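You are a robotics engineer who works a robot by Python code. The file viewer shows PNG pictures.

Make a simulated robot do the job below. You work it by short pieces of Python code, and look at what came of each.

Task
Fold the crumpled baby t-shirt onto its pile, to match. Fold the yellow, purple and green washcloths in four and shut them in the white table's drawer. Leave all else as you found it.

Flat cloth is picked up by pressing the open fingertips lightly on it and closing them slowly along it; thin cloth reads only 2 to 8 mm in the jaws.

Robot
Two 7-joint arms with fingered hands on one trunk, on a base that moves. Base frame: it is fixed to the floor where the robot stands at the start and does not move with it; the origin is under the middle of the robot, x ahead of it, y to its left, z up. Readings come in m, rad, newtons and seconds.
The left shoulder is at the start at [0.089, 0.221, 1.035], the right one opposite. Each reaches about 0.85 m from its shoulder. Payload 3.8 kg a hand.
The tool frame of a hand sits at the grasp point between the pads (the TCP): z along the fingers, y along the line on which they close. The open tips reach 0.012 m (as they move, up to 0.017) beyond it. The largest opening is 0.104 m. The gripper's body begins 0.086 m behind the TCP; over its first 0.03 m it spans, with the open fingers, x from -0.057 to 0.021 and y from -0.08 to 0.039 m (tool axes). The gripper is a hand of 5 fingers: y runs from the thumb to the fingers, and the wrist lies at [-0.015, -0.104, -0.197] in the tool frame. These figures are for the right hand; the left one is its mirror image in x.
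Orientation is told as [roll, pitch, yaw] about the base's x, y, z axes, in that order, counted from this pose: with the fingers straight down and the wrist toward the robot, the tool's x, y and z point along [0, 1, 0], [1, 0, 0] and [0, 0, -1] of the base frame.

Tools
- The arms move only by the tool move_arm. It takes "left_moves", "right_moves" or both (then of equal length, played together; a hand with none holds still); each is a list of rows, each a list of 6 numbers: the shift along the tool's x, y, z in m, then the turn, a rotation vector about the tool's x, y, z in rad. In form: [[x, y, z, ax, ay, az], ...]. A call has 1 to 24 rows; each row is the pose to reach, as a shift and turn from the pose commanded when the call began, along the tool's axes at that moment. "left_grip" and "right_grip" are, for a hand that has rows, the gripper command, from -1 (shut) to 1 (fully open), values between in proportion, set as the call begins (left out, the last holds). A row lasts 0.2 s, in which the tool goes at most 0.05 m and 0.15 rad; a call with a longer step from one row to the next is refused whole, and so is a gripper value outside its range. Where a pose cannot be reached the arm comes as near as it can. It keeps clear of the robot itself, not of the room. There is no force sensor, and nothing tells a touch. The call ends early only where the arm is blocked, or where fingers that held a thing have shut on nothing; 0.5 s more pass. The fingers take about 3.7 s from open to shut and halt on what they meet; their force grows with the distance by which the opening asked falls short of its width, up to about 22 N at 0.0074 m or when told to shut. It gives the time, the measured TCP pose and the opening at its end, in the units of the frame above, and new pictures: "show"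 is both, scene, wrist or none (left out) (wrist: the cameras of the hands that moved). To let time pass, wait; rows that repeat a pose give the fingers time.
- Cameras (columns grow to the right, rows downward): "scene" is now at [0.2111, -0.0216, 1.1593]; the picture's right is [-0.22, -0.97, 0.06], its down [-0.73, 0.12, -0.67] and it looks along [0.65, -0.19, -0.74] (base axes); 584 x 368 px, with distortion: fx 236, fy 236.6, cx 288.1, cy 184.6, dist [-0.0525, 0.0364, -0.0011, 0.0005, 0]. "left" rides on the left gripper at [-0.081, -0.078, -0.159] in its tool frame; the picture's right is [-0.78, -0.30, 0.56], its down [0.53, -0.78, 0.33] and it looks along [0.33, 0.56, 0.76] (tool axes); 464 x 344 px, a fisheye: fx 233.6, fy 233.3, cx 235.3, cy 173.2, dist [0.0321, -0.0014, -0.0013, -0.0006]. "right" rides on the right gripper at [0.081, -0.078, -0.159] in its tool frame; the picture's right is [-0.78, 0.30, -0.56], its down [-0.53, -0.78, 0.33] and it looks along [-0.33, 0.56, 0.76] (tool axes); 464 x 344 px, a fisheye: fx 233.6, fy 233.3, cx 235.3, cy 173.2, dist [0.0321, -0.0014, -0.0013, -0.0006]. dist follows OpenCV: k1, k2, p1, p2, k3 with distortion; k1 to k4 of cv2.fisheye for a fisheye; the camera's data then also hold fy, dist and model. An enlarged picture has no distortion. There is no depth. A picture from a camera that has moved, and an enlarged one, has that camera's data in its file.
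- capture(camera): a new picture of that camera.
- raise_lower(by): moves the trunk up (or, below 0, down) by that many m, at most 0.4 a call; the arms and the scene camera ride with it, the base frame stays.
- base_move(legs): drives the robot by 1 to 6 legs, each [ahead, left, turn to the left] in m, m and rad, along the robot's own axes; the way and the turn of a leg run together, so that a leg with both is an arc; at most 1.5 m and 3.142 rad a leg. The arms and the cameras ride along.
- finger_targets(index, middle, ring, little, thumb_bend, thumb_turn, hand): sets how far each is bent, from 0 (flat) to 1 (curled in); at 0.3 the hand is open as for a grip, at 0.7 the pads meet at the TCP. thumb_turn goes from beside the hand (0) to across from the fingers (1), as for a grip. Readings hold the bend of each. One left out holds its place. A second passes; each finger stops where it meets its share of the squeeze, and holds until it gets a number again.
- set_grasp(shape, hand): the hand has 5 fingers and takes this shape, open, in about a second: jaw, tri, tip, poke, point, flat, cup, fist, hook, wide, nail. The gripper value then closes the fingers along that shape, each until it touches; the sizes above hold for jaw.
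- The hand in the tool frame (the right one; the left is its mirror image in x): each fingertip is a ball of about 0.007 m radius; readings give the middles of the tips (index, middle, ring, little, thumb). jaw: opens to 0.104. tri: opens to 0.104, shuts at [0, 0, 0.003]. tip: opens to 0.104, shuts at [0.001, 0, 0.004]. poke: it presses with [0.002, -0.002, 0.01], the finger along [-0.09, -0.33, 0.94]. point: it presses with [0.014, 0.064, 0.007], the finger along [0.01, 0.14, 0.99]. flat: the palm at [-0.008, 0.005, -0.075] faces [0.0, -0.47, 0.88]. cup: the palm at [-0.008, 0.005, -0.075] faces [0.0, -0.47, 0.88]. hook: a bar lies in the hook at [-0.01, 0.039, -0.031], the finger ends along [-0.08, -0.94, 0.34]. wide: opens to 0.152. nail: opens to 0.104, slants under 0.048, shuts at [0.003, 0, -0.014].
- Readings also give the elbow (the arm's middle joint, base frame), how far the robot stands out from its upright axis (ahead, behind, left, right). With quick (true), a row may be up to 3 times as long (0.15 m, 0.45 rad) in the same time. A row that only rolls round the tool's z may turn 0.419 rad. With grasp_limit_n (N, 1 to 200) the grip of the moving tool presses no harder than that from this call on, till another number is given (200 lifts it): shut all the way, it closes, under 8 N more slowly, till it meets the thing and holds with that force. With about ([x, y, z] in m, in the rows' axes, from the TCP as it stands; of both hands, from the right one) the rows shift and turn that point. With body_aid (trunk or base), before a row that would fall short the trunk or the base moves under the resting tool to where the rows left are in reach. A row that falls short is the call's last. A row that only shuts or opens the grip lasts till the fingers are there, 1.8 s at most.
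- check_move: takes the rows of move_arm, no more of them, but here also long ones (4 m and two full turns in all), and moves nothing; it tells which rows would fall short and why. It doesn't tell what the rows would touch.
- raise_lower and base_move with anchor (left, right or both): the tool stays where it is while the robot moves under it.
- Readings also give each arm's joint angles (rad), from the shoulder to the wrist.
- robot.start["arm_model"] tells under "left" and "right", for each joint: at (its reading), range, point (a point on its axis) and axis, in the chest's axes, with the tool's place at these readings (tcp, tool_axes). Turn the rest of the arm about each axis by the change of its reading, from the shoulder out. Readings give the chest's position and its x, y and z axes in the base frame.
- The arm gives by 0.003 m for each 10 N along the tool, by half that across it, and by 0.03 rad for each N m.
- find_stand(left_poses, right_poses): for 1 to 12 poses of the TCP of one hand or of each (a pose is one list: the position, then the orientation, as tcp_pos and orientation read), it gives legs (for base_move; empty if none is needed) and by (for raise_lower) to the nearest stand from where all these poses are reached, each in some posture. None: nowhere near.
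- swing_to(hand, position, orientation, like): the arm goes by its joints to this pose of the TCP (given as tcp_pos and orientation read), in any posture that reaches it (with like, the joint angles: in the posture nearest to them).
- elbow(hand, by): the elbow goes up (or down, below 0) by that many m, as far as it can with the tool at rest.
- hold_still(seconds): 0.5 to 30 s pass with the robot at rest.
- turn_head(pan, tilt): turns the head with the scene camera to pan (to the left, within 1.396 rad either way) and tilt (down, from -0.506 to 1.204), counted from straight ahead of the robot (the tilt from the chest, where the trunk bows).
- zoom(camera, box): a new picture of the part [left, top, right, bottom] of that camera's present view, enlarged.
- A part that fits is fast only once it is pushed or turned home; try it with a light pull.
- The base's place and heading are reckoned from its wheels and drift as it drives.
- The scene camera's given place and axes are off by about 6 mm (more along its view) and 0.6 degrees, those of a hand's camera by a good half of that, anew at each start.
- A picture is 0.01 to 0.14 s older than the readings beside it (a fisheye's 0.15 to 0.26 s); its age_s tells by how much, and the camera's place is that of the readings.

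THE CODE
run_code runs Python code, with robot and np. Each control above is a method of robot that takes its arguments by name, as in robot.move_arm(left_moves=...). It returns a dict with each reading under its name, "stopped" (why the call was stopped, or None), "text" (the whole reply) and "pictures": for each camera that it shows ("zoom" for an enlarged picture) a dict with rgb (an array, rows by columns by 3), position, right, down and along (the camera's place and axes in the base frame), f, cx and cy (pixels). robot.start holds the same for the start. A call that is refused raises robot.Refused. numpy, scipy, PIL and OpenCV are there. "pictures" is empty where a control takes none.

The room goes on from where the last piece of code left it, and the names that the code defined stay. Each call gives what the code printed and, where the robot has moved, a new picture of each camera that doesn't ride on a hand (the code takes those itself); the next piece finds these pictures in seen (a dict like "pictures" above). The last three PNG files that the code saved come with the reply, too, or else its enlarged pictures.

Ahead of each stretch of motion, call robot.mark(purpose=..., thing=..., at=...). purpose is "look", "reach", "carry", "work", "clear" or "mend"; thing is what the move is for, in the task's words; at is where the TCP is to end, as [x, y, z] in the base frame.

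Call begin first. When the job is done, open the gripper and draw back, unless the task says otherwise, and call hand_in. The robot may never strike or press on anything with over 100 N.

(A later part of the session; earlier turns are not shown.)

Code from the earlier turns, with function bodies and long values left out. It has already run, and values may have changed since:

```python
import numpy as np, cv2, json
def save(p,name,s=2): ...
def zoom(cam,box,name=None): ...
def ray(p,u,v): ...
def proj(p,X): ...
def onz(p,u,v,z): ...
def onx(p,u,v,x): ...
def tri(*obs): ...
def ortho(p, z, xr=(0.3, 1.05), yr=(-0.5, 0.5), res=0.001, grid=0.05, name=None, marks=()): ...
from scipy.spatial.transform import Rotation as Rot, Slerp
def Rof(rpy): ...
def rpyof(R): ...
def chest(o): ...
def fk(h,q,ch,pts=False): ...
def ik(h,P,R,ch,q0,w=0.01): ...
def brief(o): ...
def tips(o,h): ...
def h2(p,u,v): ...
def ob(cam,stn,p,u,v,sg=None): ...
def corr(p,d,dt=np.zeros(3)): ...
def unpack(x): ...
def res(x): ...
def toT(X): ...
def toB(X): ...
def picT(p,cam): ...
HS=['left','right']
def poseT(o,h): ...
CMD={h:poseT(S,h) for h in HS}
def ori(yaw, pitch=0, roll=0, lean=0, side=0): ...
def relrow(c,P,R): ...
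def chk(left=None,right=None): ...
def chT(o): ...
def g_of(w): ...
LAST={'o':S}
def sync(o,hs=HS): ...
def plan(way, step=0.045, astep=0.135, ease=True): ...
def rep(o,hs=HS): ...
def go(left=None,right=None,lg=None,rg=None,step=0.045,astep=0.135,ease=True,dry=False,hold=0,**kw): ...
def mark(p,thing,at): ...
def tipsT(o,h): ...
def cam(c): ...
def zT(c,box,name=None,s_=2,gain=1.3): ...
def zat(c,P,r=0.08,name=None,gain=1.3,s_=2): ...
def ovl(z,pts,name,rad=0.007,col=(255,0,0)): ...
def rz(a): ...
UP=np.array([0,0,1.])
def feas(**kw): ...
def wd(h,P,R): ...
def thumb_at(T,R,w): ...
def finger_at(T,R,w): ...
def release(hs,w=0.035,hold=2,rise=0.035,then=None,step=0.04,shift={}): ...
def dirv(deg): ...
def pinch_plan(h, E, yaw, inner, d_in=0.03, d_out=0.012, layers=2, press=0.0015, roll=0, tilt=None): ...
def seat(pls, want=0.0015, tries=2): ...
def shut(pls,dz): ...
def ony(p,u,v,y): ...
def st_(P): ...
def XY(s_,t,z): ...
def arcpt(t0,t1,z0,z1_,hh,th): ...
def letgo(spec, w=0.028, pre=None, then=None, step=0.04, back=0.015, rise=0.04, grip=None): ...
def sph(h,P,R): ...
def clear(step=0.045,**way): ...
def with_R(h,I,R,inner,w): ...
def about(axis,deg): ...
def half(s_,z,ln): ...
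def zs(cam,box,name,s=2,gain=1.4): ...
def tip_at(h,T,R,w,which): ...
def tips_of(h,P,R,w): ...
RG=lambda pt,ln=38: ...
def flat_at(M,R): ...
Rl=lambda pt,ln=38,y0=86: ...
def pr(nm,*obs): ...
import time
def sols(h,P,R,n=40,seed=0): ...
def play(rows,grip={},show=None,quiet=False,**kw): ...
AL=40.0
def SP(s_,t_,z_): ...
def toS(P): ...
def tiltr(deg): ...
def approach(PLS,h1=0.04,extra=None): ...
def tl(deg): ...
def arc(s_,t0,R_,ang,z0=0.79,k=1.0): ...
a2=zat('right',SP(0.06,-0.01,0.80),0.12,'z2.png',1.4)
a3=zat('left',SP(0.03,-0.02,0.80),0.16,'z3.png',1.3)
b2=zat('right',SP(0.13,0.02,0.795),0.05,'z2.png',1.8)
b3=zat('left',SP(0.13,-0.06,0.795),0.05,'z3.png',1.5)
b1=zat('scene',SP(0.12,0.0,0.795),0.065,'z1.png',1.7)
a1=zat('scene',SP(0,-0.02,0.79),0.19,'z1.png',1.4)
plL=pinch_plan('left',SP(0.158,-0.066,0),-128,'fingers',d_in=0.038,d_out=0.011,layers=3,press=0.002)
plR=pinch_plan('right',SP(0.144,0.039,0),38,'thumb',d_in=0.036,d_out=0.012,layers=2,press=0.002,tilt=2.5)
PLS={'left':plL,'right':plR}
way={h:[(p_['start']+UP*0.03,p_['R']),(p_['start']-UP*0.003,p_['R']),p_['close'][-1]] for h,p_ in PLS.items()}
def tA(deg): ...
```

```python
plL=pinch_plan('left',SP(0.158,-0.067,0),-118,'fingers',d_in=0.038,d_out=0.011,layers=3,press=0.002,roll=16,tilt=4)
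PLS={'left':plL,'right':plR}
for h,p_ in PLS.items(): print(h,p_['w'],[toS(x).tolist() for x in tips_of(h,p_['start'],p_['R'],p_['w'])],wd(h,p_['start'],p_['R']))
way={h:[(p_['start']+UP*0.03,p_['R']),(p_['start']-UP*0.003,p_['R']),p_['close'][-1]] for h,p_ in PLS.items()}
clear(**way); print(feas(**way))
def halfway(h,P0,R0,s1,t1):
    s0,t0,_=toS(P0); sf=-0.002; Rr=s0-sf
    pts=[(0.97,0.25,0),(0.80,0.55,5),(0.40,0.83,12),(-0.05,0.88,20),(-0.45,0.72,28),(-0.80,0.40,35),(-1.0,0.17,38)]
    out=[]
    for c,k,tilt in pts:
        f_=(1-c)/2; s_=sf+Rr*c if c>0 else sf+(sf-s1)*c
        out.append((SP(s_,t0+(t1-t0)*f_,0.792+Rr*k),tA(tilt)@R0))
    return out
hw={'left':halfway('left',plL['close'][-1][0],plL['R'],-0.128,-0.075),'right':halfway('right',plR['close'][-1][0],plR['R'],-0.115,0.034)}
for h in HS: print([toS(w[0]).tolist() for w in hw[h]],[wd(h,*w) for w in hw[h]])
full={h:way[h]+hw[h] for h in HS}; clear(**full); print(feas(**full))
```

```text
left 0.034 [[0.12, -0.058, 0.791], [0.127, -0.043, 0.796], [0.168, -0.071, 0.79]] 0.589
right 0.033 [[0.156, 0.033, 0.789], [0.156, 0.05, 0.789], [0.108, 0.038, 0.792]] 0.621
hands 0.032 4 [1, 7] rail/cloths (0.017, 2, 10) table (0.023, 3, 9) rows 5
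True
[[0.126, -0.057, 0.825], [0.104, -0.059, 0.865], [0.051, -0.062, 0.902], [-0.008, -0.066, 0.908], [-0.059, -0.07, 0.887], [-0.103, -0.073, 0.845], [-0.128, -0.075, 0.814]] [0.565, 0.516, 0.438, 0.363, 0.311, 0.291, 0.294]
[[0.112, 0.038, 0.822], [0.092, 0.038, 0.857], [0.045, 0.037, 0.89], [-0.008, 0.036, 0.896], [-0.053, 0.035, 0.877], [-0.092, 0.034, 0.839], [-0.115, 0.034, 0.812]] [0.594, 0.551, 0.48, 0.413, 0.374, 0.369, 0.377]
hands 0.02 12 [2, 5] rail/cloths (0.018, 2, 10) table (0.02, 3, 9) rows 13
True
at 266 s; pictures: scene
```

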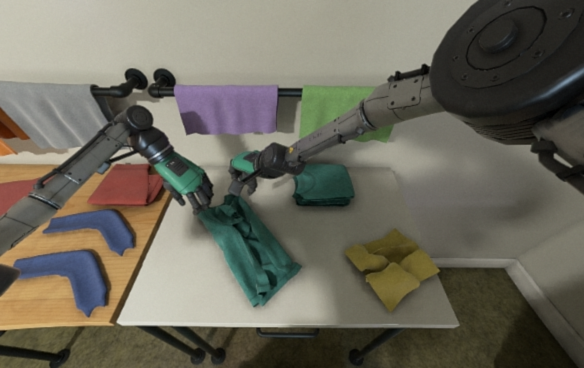

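```python
plL=pinch_plan('left',SP(0.158,-0.069,0),-122,'fingers',d_in=0.038,d_out=0.011,layers=3,press=0.002,roll=16,tilt=5)
PLS={'left':plL,'right':plR}
mark('reach','baby t-shirt',plL['start'])
o=approach(PLS,h1=0.045); dz=seat(PLS,want=0.002)
for h in HS: print([toS(x).tolist() for x in tipsT(LAST['o'],h)[[0,1,4]]])
b3=zat('left',SP(0.14,-0.065,0.79),0.055,'z3.png',1.5)
b2=zat('right',SP(0.13,0.035,0.79),0.055,'z2.png',1.6)
```

```text
hands 0.042 4 [2, 5] rail/cloths (0.014, 2, 10) table (0.036, 4, 9) rows 5
t 267.9 rows 6 q2 [[0.93, 0.517], [1.354, -0.346]]
  left T [0.2765 0.249  0.7962] rpy [  16.3   -5.1 -121.8] err mm [-0.2  0.2  1.6] deg 0.4 open 0.0343
  right T [0.3326 0.1607 0.796 ] rpy [ 0.1  2.3 38. ] err mm [-1.4  0.4  1.8] deg 0.2 open 0.0323
touch mm {'left': np.float64(1.6), 'right': np.float64(1.8)} shift {'left': np.float64(-0.4), 'right': np.float64(-0.2)}
[[0.121, -0.063, 0.793], [0.127, -0.048, 0.798], [0.168, -0.074, 0.791]]
[[0.155, 0.033, 0.791], [0.154, 0.049, 0.791], [0.107, 0.037, 0.794]]
at 268 s; pictures: scene, z3.png, z2.png
```

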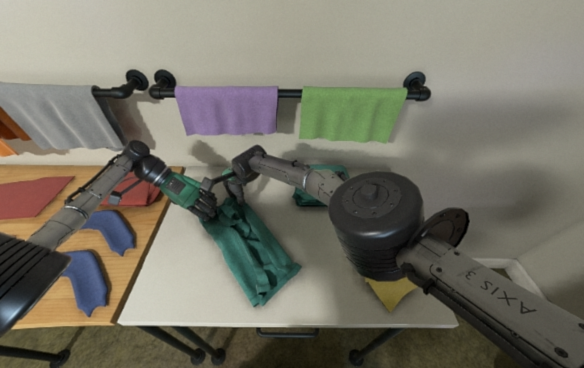

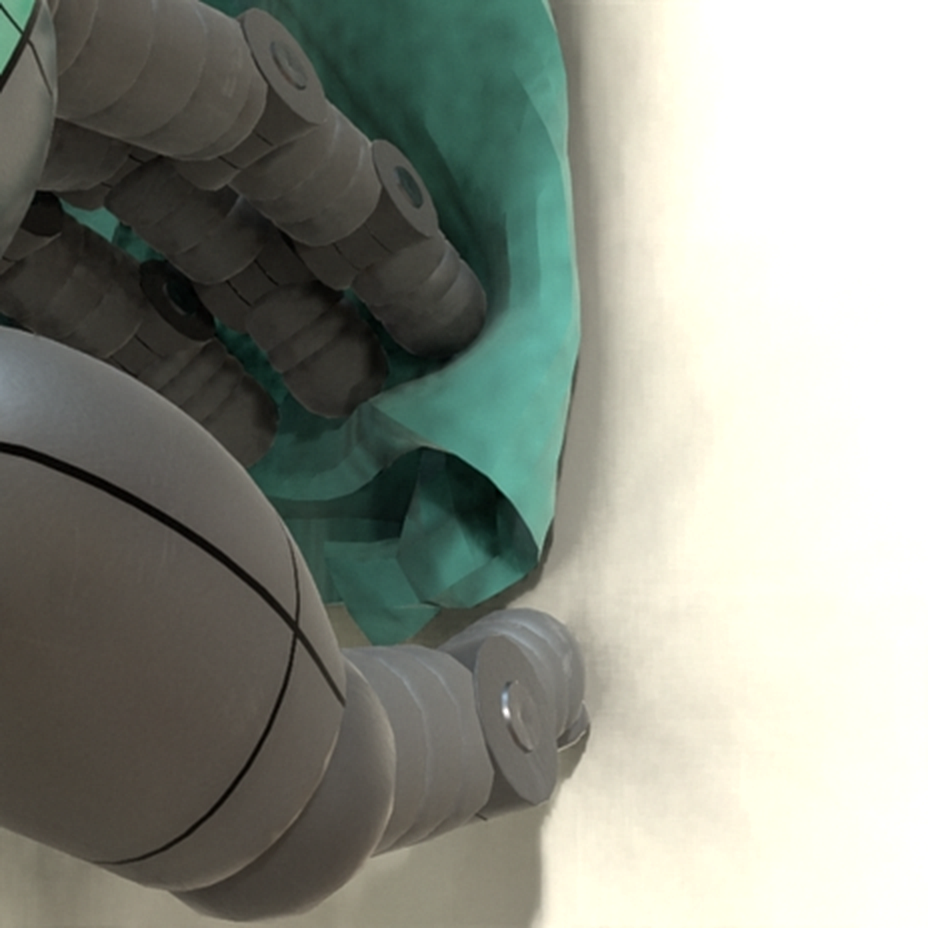

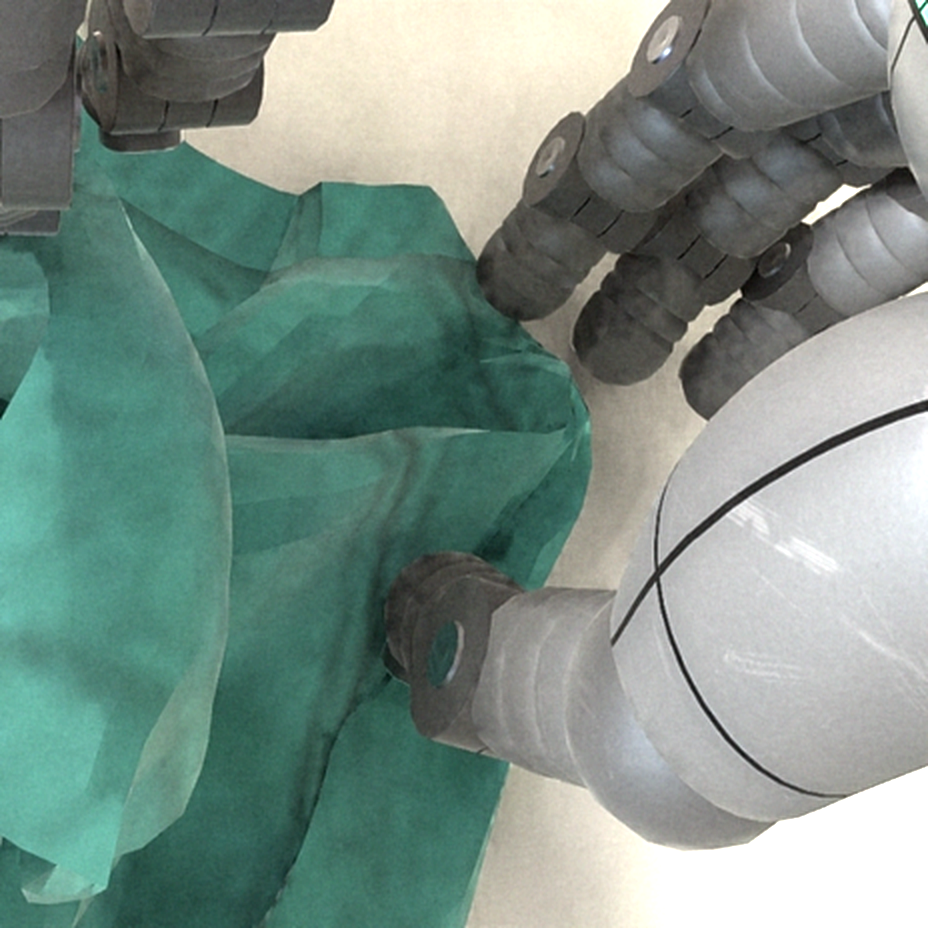

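```python
mark('work','baby t-shirt',SP(-0.125,-0.075,0.81))
o=shut(PLS,dz)
def halfway(h,P0,R0,s1,t1):
    s0,t0,_=toS(P0); sf=-0.002; Rr=s0-sf
    pts=[(0.95,0.24,0),(0.74,0.52,5),(0.36,0.74,12),(-0.05,0.80,20),(-0.45,0.64,28),(-0.78,0.38,35),(-1.0,0.17,38)]
    out=[]
    for c,k,tilt in pts:
        f_=(1-c)/2; s_=sf+Rr*c if c>0 else sf+(sf-s1)*c
        out.append((SP(s_,t0+(t1-t0)*f_,0.792+Rr*k),tA(tilt)@R0))
    return out
R0L,R0R=CMD['left'][1],CMD['right'][1]; P0L,P0R=CMD['left'][0],CMD['right'][0]
hw={'left':halfway('left',P0L,R0L,-0.128,-0.075),'right':halfway('right',P0R,R0R,-0.115,0.032)}
o=go(left=hw['left'][:5],right=hw['right'][:5],step=0.022); time.sleep(0.4)
a1=zat('scene',SP(-0.05,-0.02,0.81),0.15,'z1.png',1.4)
a2=zat('right',SP(-0.06,-0.01,0.81),0.12,'z2.png',1.4)
a3=zat('left',SP(-0.06,-0.03,0.81),0.13,'z3.png',1.3)
```

```text
t 270.3 rows 9 q2 [[0.869, 0.546], [1.391, -0.183]]
  left T [0.2674 0.235  0.798 ] rpy [  16.3   -5.1 -121.8] err mm [-0.4  0.6  2.3] deg 0.4 open 0.0
  right T [0.3199 0.1513 0.7975] rpy [ 0.1  2.3 38.1] err mm [-1.1  1.1  2.8] deg 0.3 open 0.0
left [-0.0061  0.0032  0.0053  0.0118  0.0038  0.0034  0.0019 -0.0086  0.0042]
right [ 0.0059  0.004   0.0053 -0.0126  0.0011  0.0054 -0.0001 -0.0094  0.0034]
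t 274.1 rows 13 q2 [[0.485, 0.897], [1.19, 0.702]]
  left T [0.1172 0.1219 0.8758] rpy [  24.9   21.4 -120.6] err mm [-0.1  0.1 -0. ] deg 0.2 open 0.0
  right T [0.1895 0.0444 0.8674] rpy [  0.8 -25.5  38. ] err mm [ 0.3 -0.8 -0.1] deg 0.2 open 0.0
at 274 s; pictures: scene, z1.png, z2.png, z3.png
```

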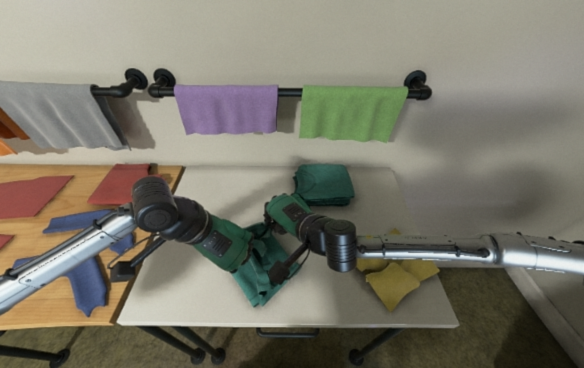

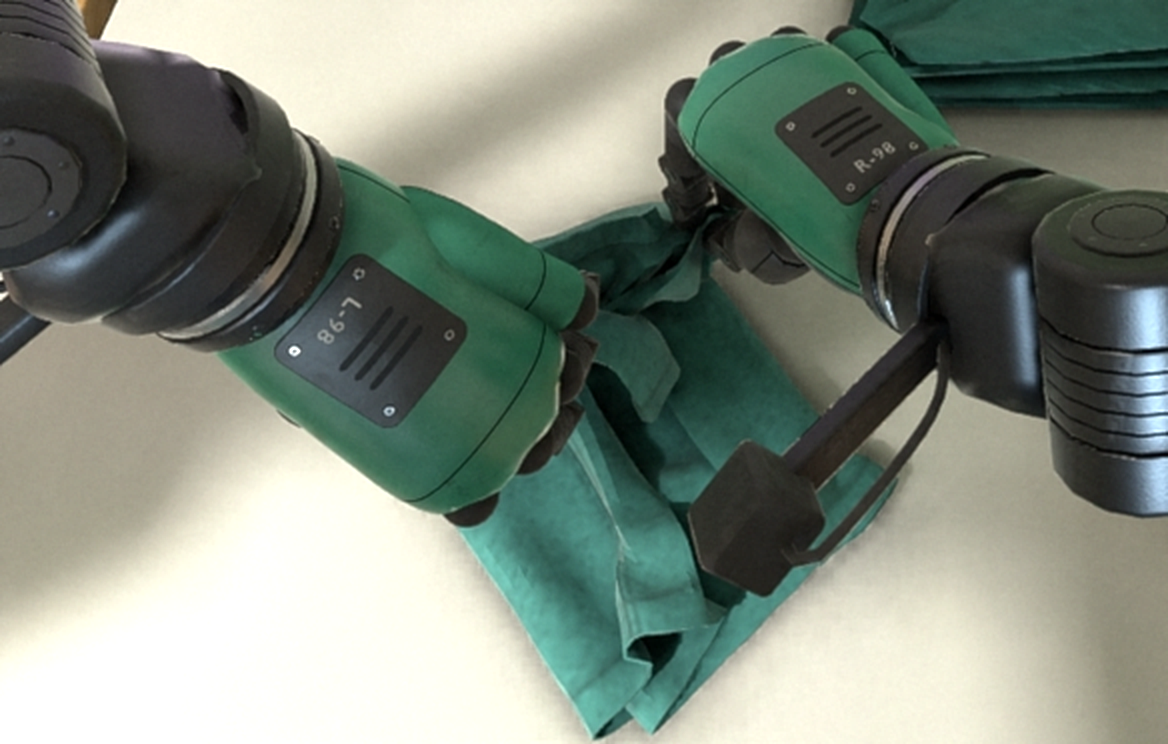

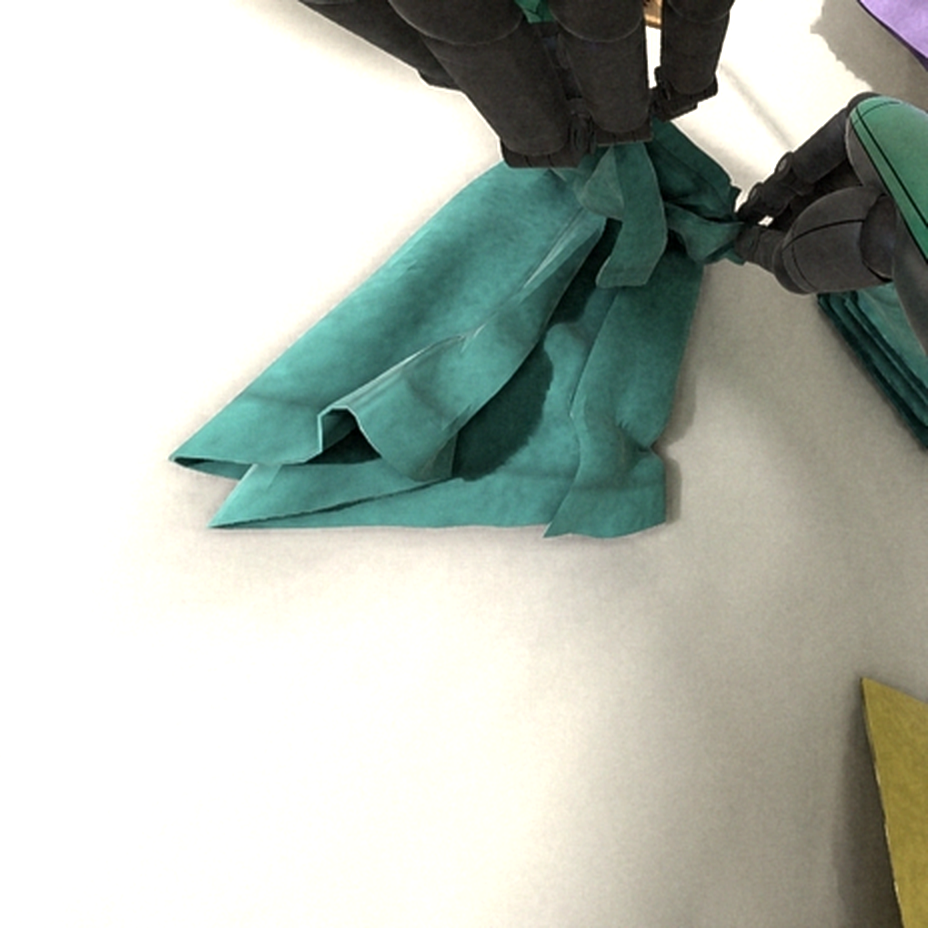

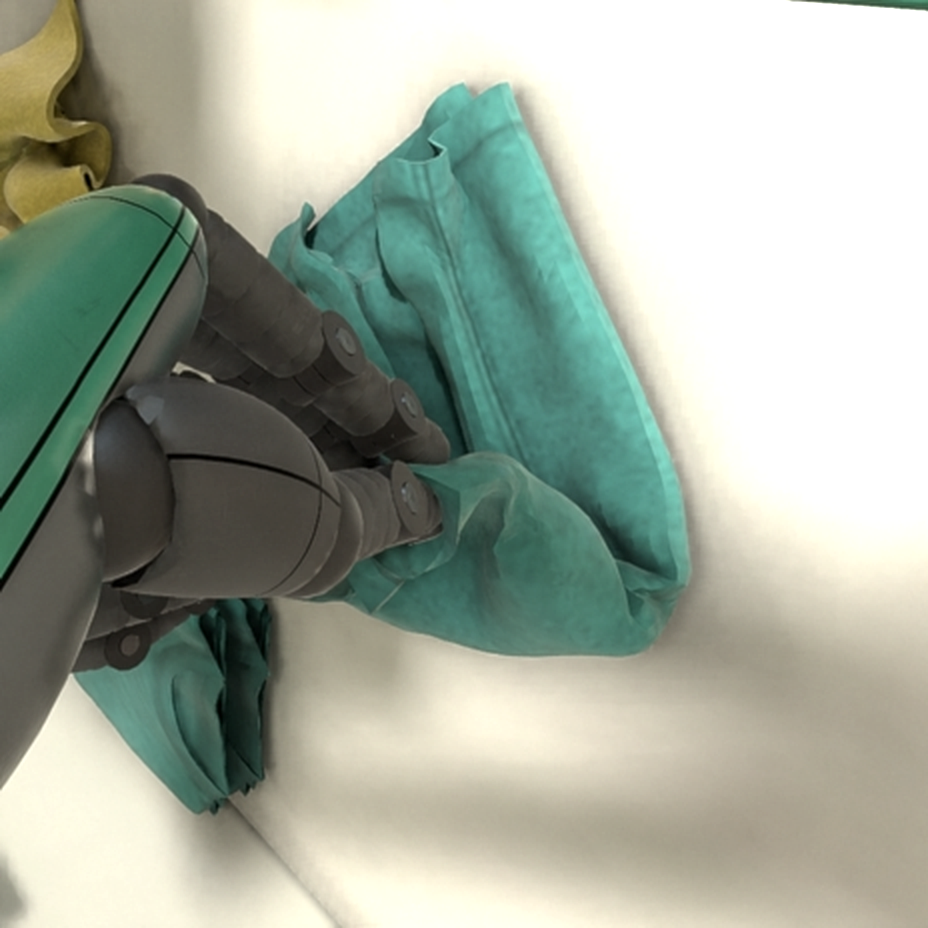

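```python
print('hemL',toS(onz(a1,596,740,0.789)),toS(onz(a2,170,459,0.789)),'hem',toS(onz(a2,210,527,0.786)),'hemR',toS(onz(a2,665,522,0.79)),toS(onz(a2,545,537,0.795)))
print('ridge',toS(pr('',(a2,350,407),(a3,440,160))),'fold',toS(onz(a3,688,585,0.79)),toS(onz(a3,645,652,0.80)))
hw={'left':halfway('left',P0L,R0L,-0.132,-0.072),'right':halfway('right',P0R,R0R,-0.120,0.033)}
hw['left'][-1]=(hw['left'][-1][0]+UP*0.004,hw['left'][-1][1])
clear(left=hw['left'][5:],right=hw['right'][5:]); assert feas(left=hw['left'][5:],right=hw['right'][5:])
o=go(left=hw['left'][5:],right=hw['right'][5:],step=0.02); time.sleep(0.4)
a1=zat('scene',SP(-0.07,-0.02,0.80),0.14,'z1.png',1.4)
a2=zat('right',SP(-0.10,-0.01,0.80),0.11,'z2.png',1.4)
a3=zat('left',SP(-0.08,-0.03,0.80),0.13,'z3.png',1.3)
```

```text
hemL [-0.156 -0.092  0.789] [-0.156 -0.096  0.789] hem [-0.167 -0.079  0.786] hemR [-0.153  0.047  0.79 ] [-0.162  0.001  0.795]
 [0.056 0.067 0.802] [1.3 1.3]
ridge [-0.141 -0.069  0.802] fold [ 0.013 -0.08   0.79 ] [ 0.029 -0.062  0.8  ]
hands 0.021 2 [2, 5] rail/cloths (0.188, 0, 9) table (0.022, 2, 15) rows 3
t 276.0 rows 6 q2 [[0.367, 0.784], [0.784, 0.873]]
  left T [0.061  0.0747 0.8189] rpy [  28.8   31.1 -118.8] err mm [ 0.4 -0.6  0.6] deg 0.2 open 0.0
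  right T [0.1374 0.0016 0.812 ] rpy [  1.5 -35.6  37.5] err mm [ 0.1 -1.  -0.1] deg 0.2 open 0.0
at 276 s; pictures: scene, z1.png, z2.png, z3.png
```

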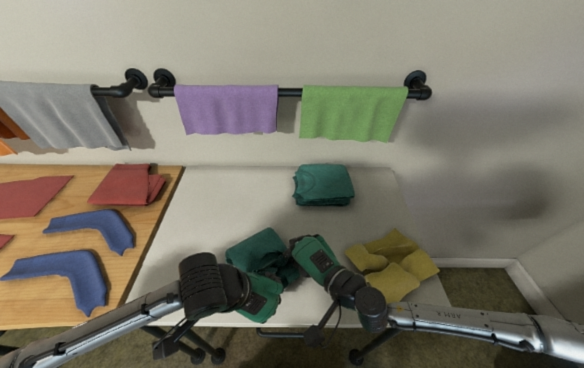

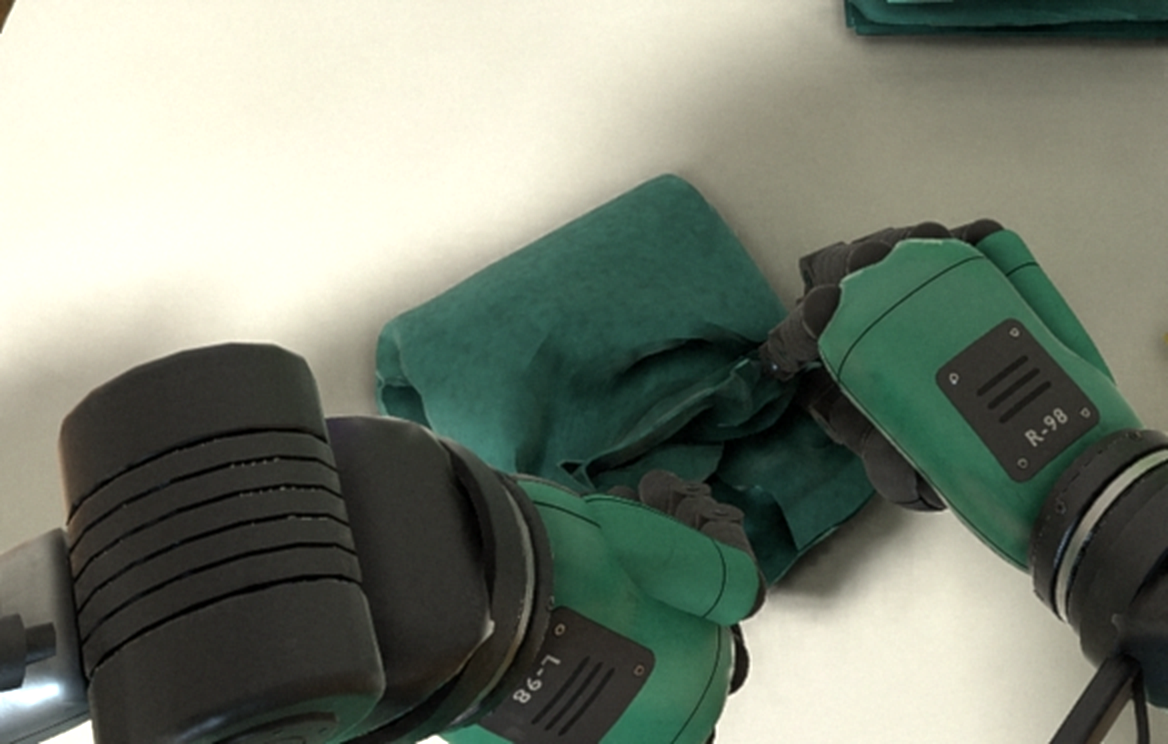

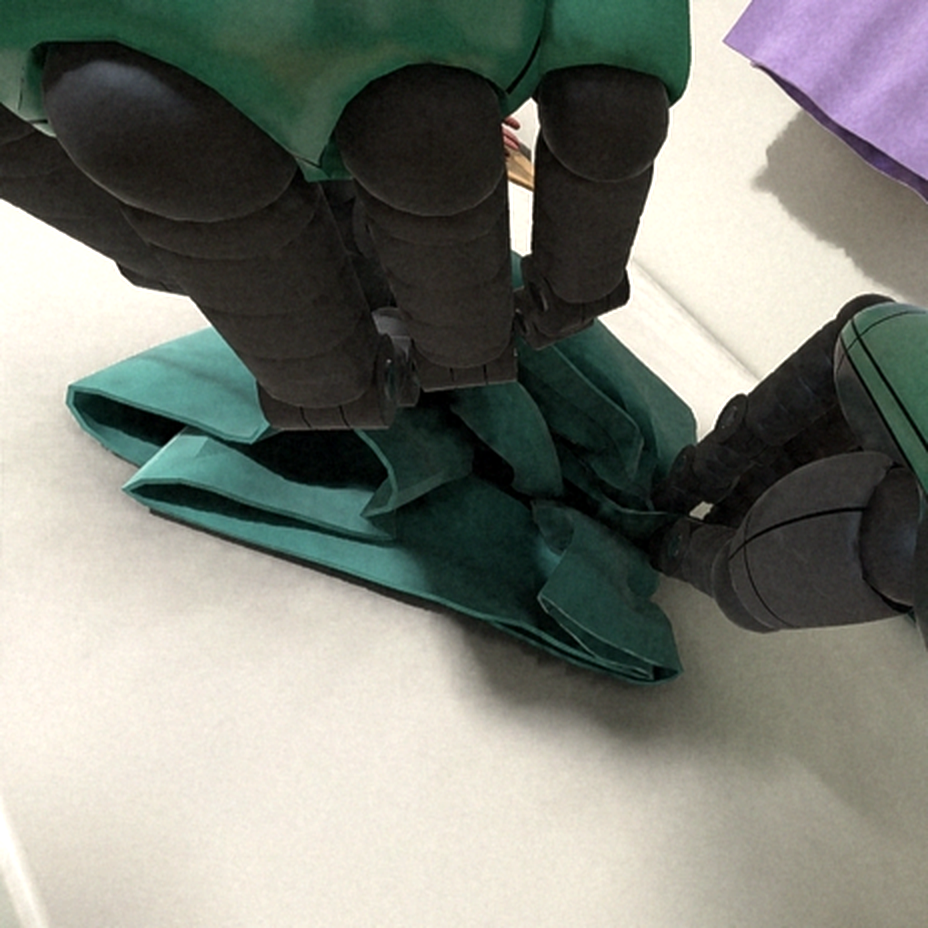

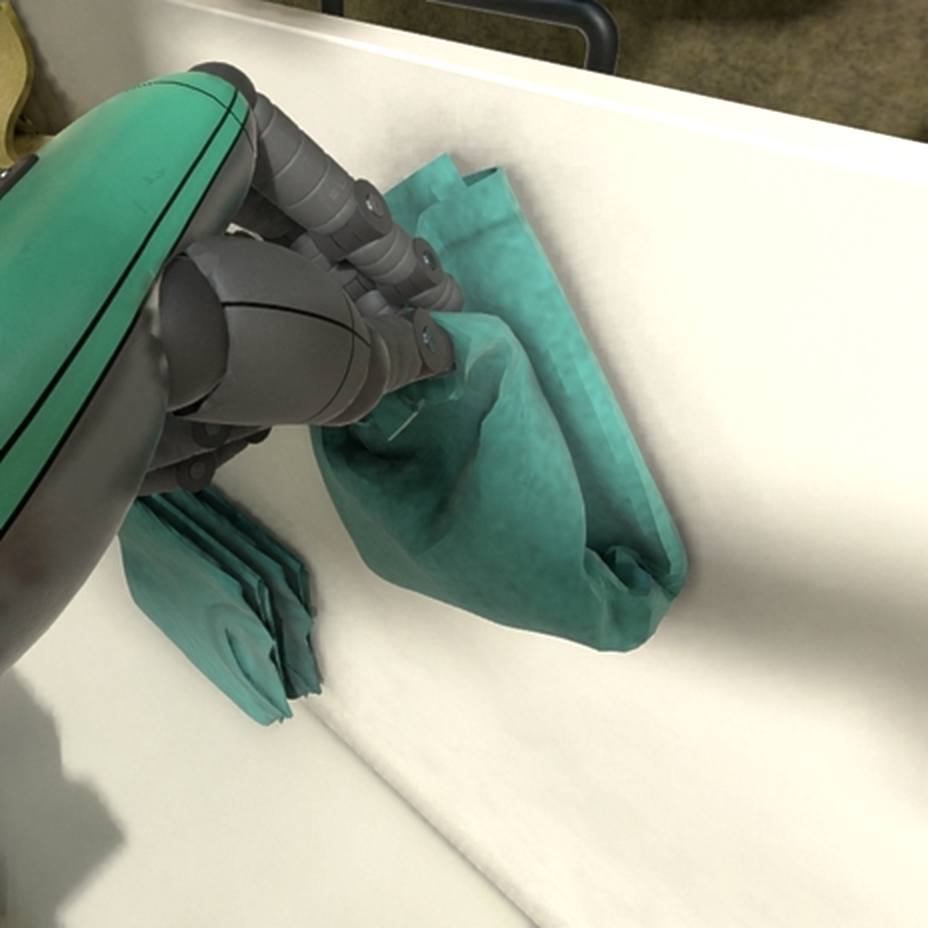

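```python
print('hemL',toS(pr('',(a2,68,388),(a3,497,168))),'hem2',toS(pr('',(a2,122,488),(a3,447,154))),'hemR',toS(onz(a2,682,672,0.789)),toS(onz(a2,500,622,0.785)))
for uv in ((385,325),(520,250),(672,175)): print('fold',toS(onz(a1,*uv,0.80)))
print('left side',toS(onz(a3,688,580,0.787)),toS(onz(a3,590,350,0.787)),'right side',toS(onz(a1,790,310,0.79)))
print([toS(poseT(LAST['o'],h)[0]) for h in HS])
```

```text
[0.022 0.083 0.792] [0.7 0.7]
 [0.025 0.062 0.786] [1.1 1.1]
hemL [-0.157 -0.103  0.792] hem2 [-0.168 -0.085  0.786] hemR [-0.159  0.044  0.789] [-0.163 -0.008  0.785]
fold [-0.005 -0.069  0.8  ]
fold [-0.01  -0.013  0.8  ]
fold [-0.02   0.053  0.8  ]
left side [-0.012 -0.083  0.787] [-0.095 -0.095  0.787] right side [-0.093  0.055  0.79 ]
[array([-0.132, -0.071,  0.819]), array([-0.121,  0.034,  0.812])]
at 276 s; pictures: none, as the robot has not moved
```

```python
mark('clear','baby t-shirt',SP(-0.07,-0.02,0.88))
then={'left':[((0.07,0.15,0.90),ori(-100,pitch=12)),((0.13,0.29,0.90),ori(-80,pitch=-10))],
      'right':[(SP(-0.13,0.04,0.885),ori(65,pitch=-22)),(SP(-0.075,-0.015,0.88),ori(122,pitch=-2))]}
CM=dict(CMD)
for h in HS: CMD[h]=(CMD[h][0]+UP*0.04-dirv(AL)*0.035,CMD[h][1])
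clear(**then); CMD.update(CM); print(feas(**then),[wd(h,np.array(then[h][-1][0]),then[h][-1][1]) for h in HS])
o=letgo({'left':('fingers',-dirv(AL)),'right':('thumb',-dirv(AL))},w=0.026,then=then,back=0.03,grip=0.06)
a1=zat('scene',SP(-0.08,-0.02,0.80),0.14,'z1.png',1.4)
a2=zat('right',SP(-0.08,-0.02,0.80),0.11,'z2.png',1.4)
a3=zat('left',SP(-0.08,-0.02,0.80),0.12,'z3.png',1.3)
```

```text
hands 0.033 0 [2, 5] rail/cloths (0.13, 14, 12) table (0.067, 0, 15) rows 15
True [0.424, 0.502]
t 281.7 rows 21 q2 [[0.056, 0.915], [1.988, 0.091]]
  left T [0.1302 0.2899 0.9001] rpy [ -0.1  -9.8 -80. ] err mm [ 0.2 -0.1  0.1] deg 0.2 open 0.0598
  right T [0.1405 0.0677 0.88  ] rpy [ -0.1  -1.9 122.1] err mm [-0.4 -0.6 -0. ] deg 0.2 open 0.0603
at 282 s; pictures: scene, z1.png, z2.png, z3.png
```

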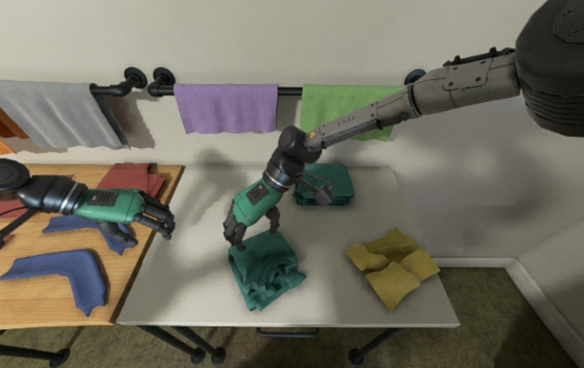

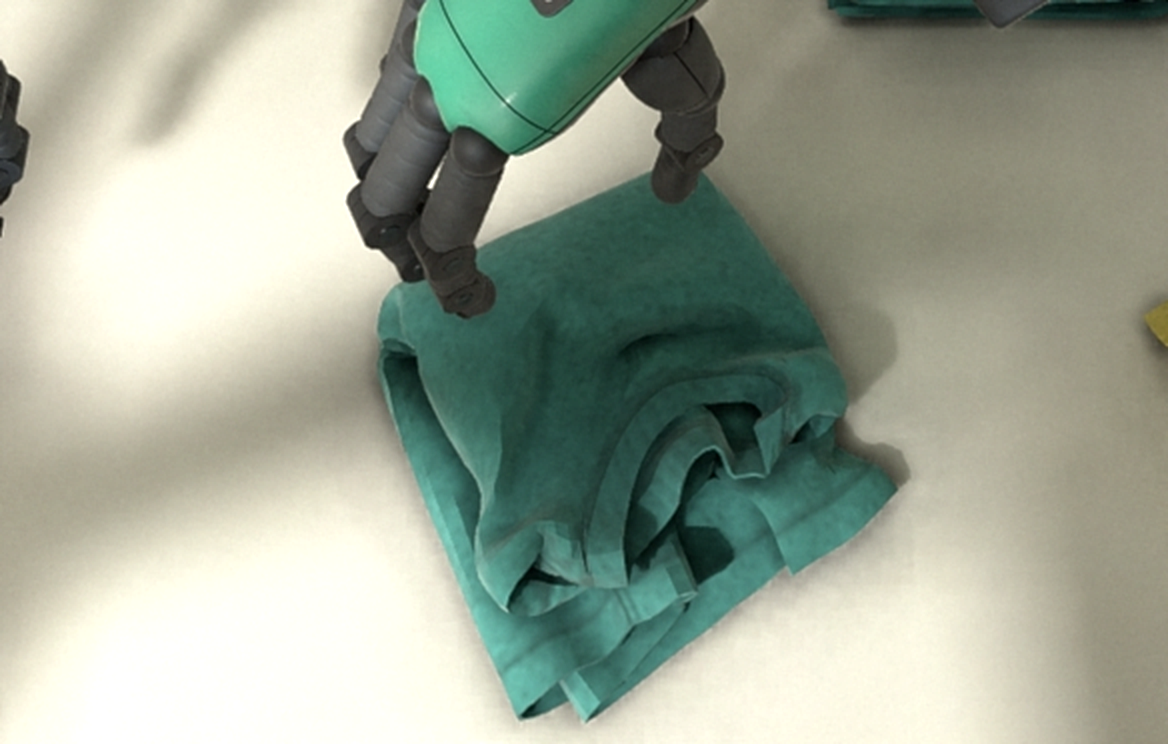

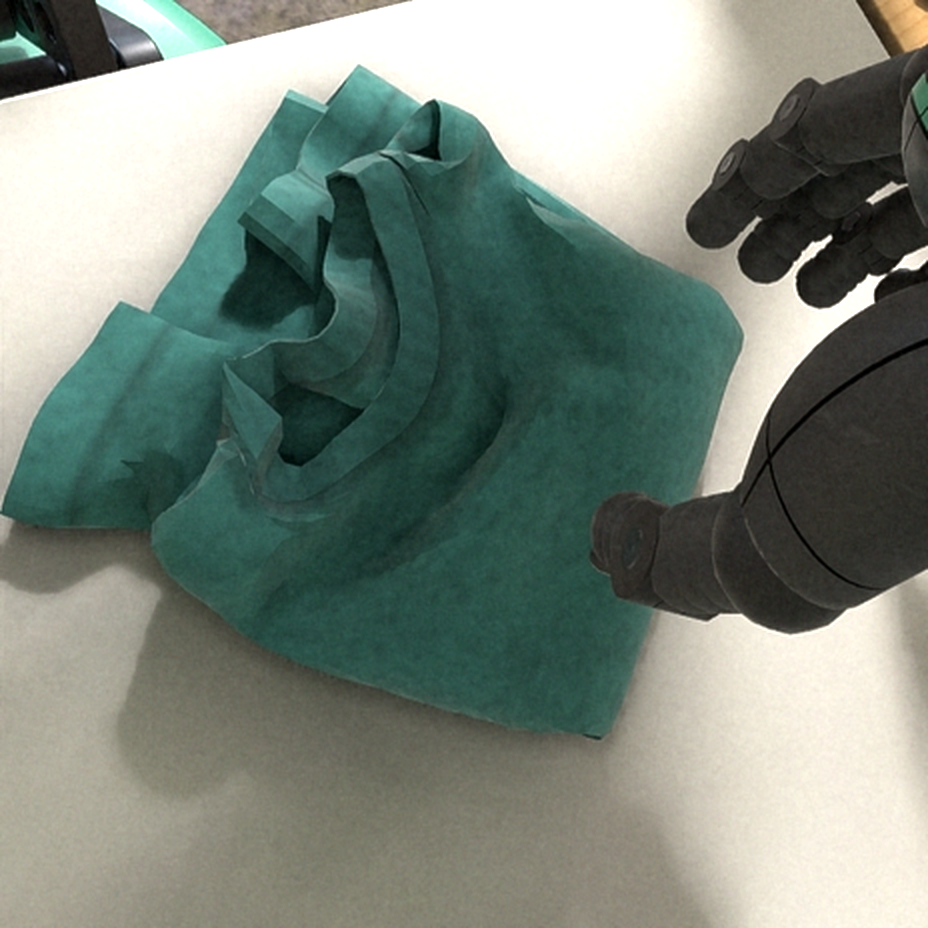

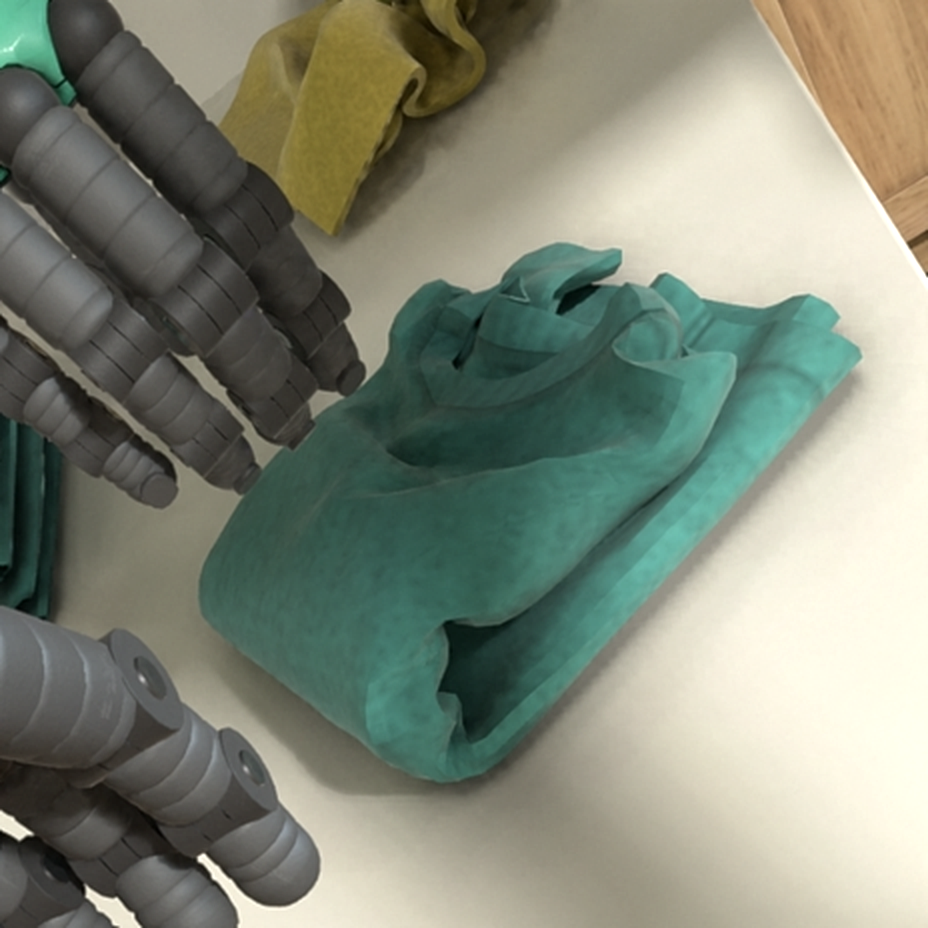

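```python
Rt=ori(124,pitch=0); Pt=SP(-0.056,-0.013,0.791+0.009+0.004)
plT=dict(w=0.06,R=Rt,start=Pt)
def turnway(P0):
    return [(np.array([0.175,0.065,P0[2]]),rz(-35)@Rt),(np.array([0.205,0.05,P0[2]]),rz(-80)@Rt),(np.array([0.215,0.04,P0[2]]),rz(-125)@Rt)]
clear(right=[(Pt,Rt)]+turnway(Pt)); assert feas(right=[(Pt,Rt)]+turnway(Pt))
mark('work','baby t-shirt',(0.215,0.04,0.803))
r1=plan({'right':[(Pt+UP*0.04,Rt),(Pt+UP*0.012,Rt)]},0.025,ease=False)
o=play({'right':r1['right']+[(Pt+UP*0.004,Rt),(Pt,Rt)]})
dz=seat({'right':plT},want=0.0015,tries=3)
print([toS(x).tolist() for x in tipsT(LAST['o'],'right')])
a2=zat('right',SP(-0.07,-0.02,0.80),0.10,'z2.png',1.4)
a3=zat('left',SP(-0.08,-0.02,0.80),0.12,'z3.png',1.3)
```

```text
hands 0.091 18 [1, 5] rail/cloths (0.118, 1, 12) table (0.034, 2, 9) rows 19
t 283.1 rows 5 q2 [[1.67, 0.063]]
  right T [0.157  0.0787 0.8041] rpy [ -0.1   0.  124.1] err mm [ 0.3 -0.3  0.1] deg 0.2 open 0.0603
touch mm {'right': np.float64(1.1)} shift {'right': np.float64(-3.4)}
[[-0.058, -0.05, 0.798], [-0.041, -0.048, 0.798], [-0.025, -0.049, 0.802], [-0.008, -0.048, 0.814], [-0.06, 0.024, 0.799]]
at 284 s; pictures: scene, z2.png, z3.png
```

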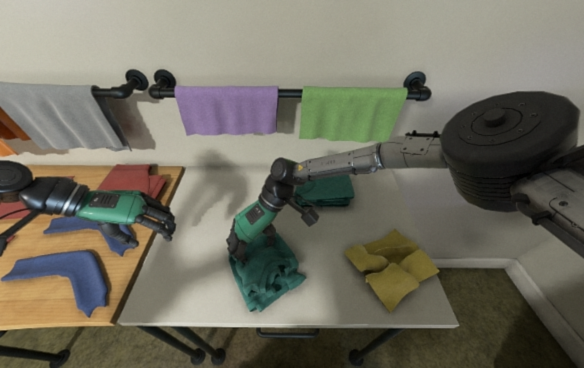

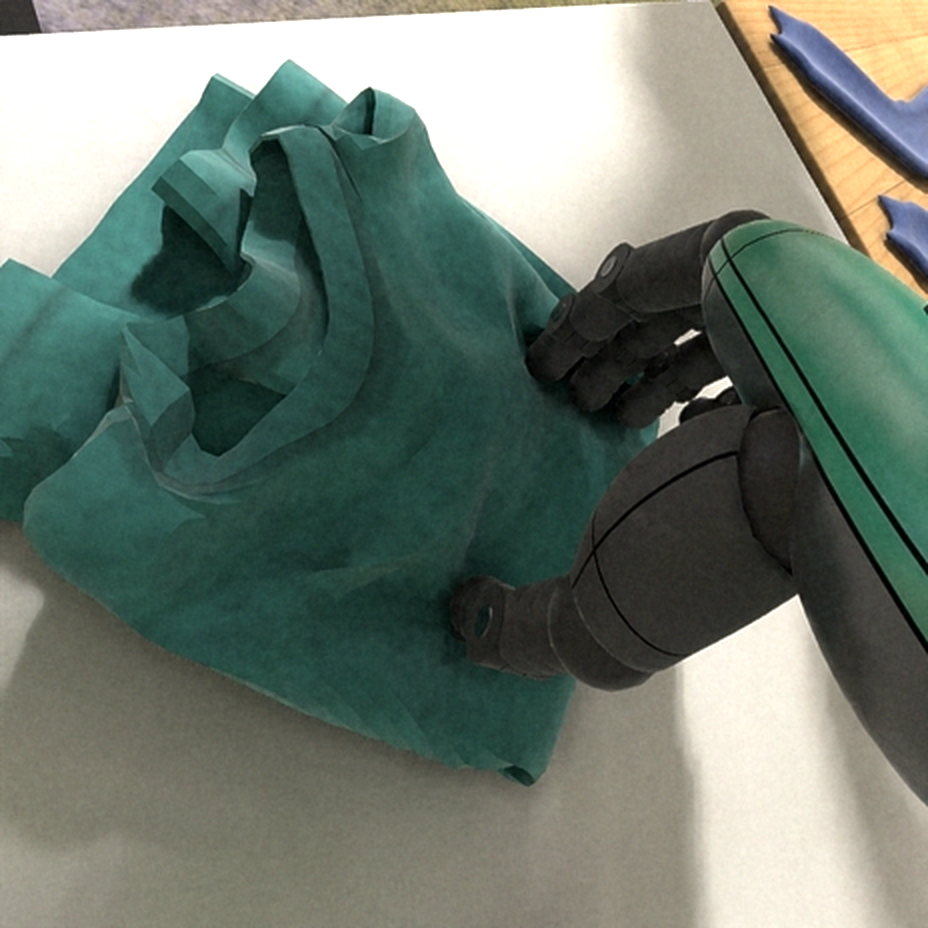

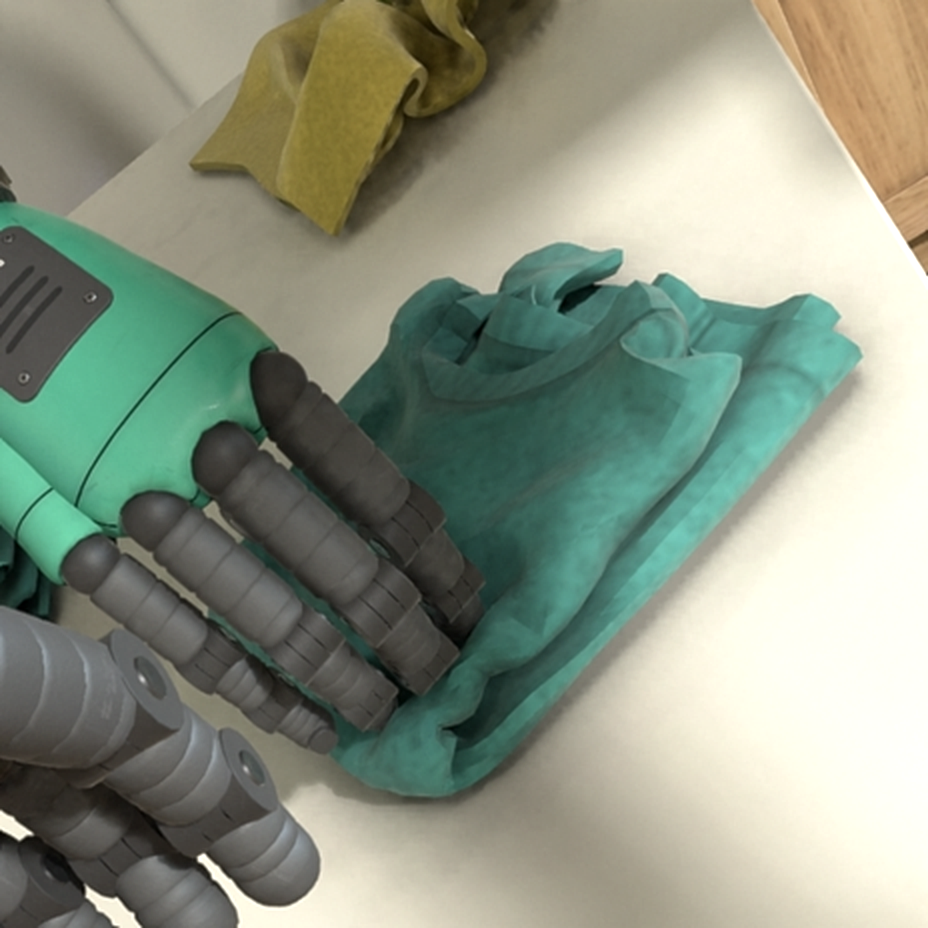

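```python
P0=CMD['right'][0]-UP*0.001
o=go(right=turnway(P0),step=0.02,astep=0.125)
o=robot.set_grasp(shape='flat',hand='left'); LAST['o']=o
a1=zat('scene',(0.215,0.07,0.80),0.13,'z1.png',1.4)
a2=zat('right',(0.215,0.08,0.80),0.11,'z2.png',1.4)
a3=zat('left',(0.215,0.08,0.80),0.11,'z3.png',1.3)
```

```text
t 288.8 rows 19 q2 [[1.552, 0.209]]
  right T [0.2143 0.04   0.801 ] rpy [-0.1  0.3 -0.8] err mm [-0.7 -0.   1. ] deg 0.4 open 0.037
at 290 s; pictures: scene, z1.png, z2.png, z3.png
```

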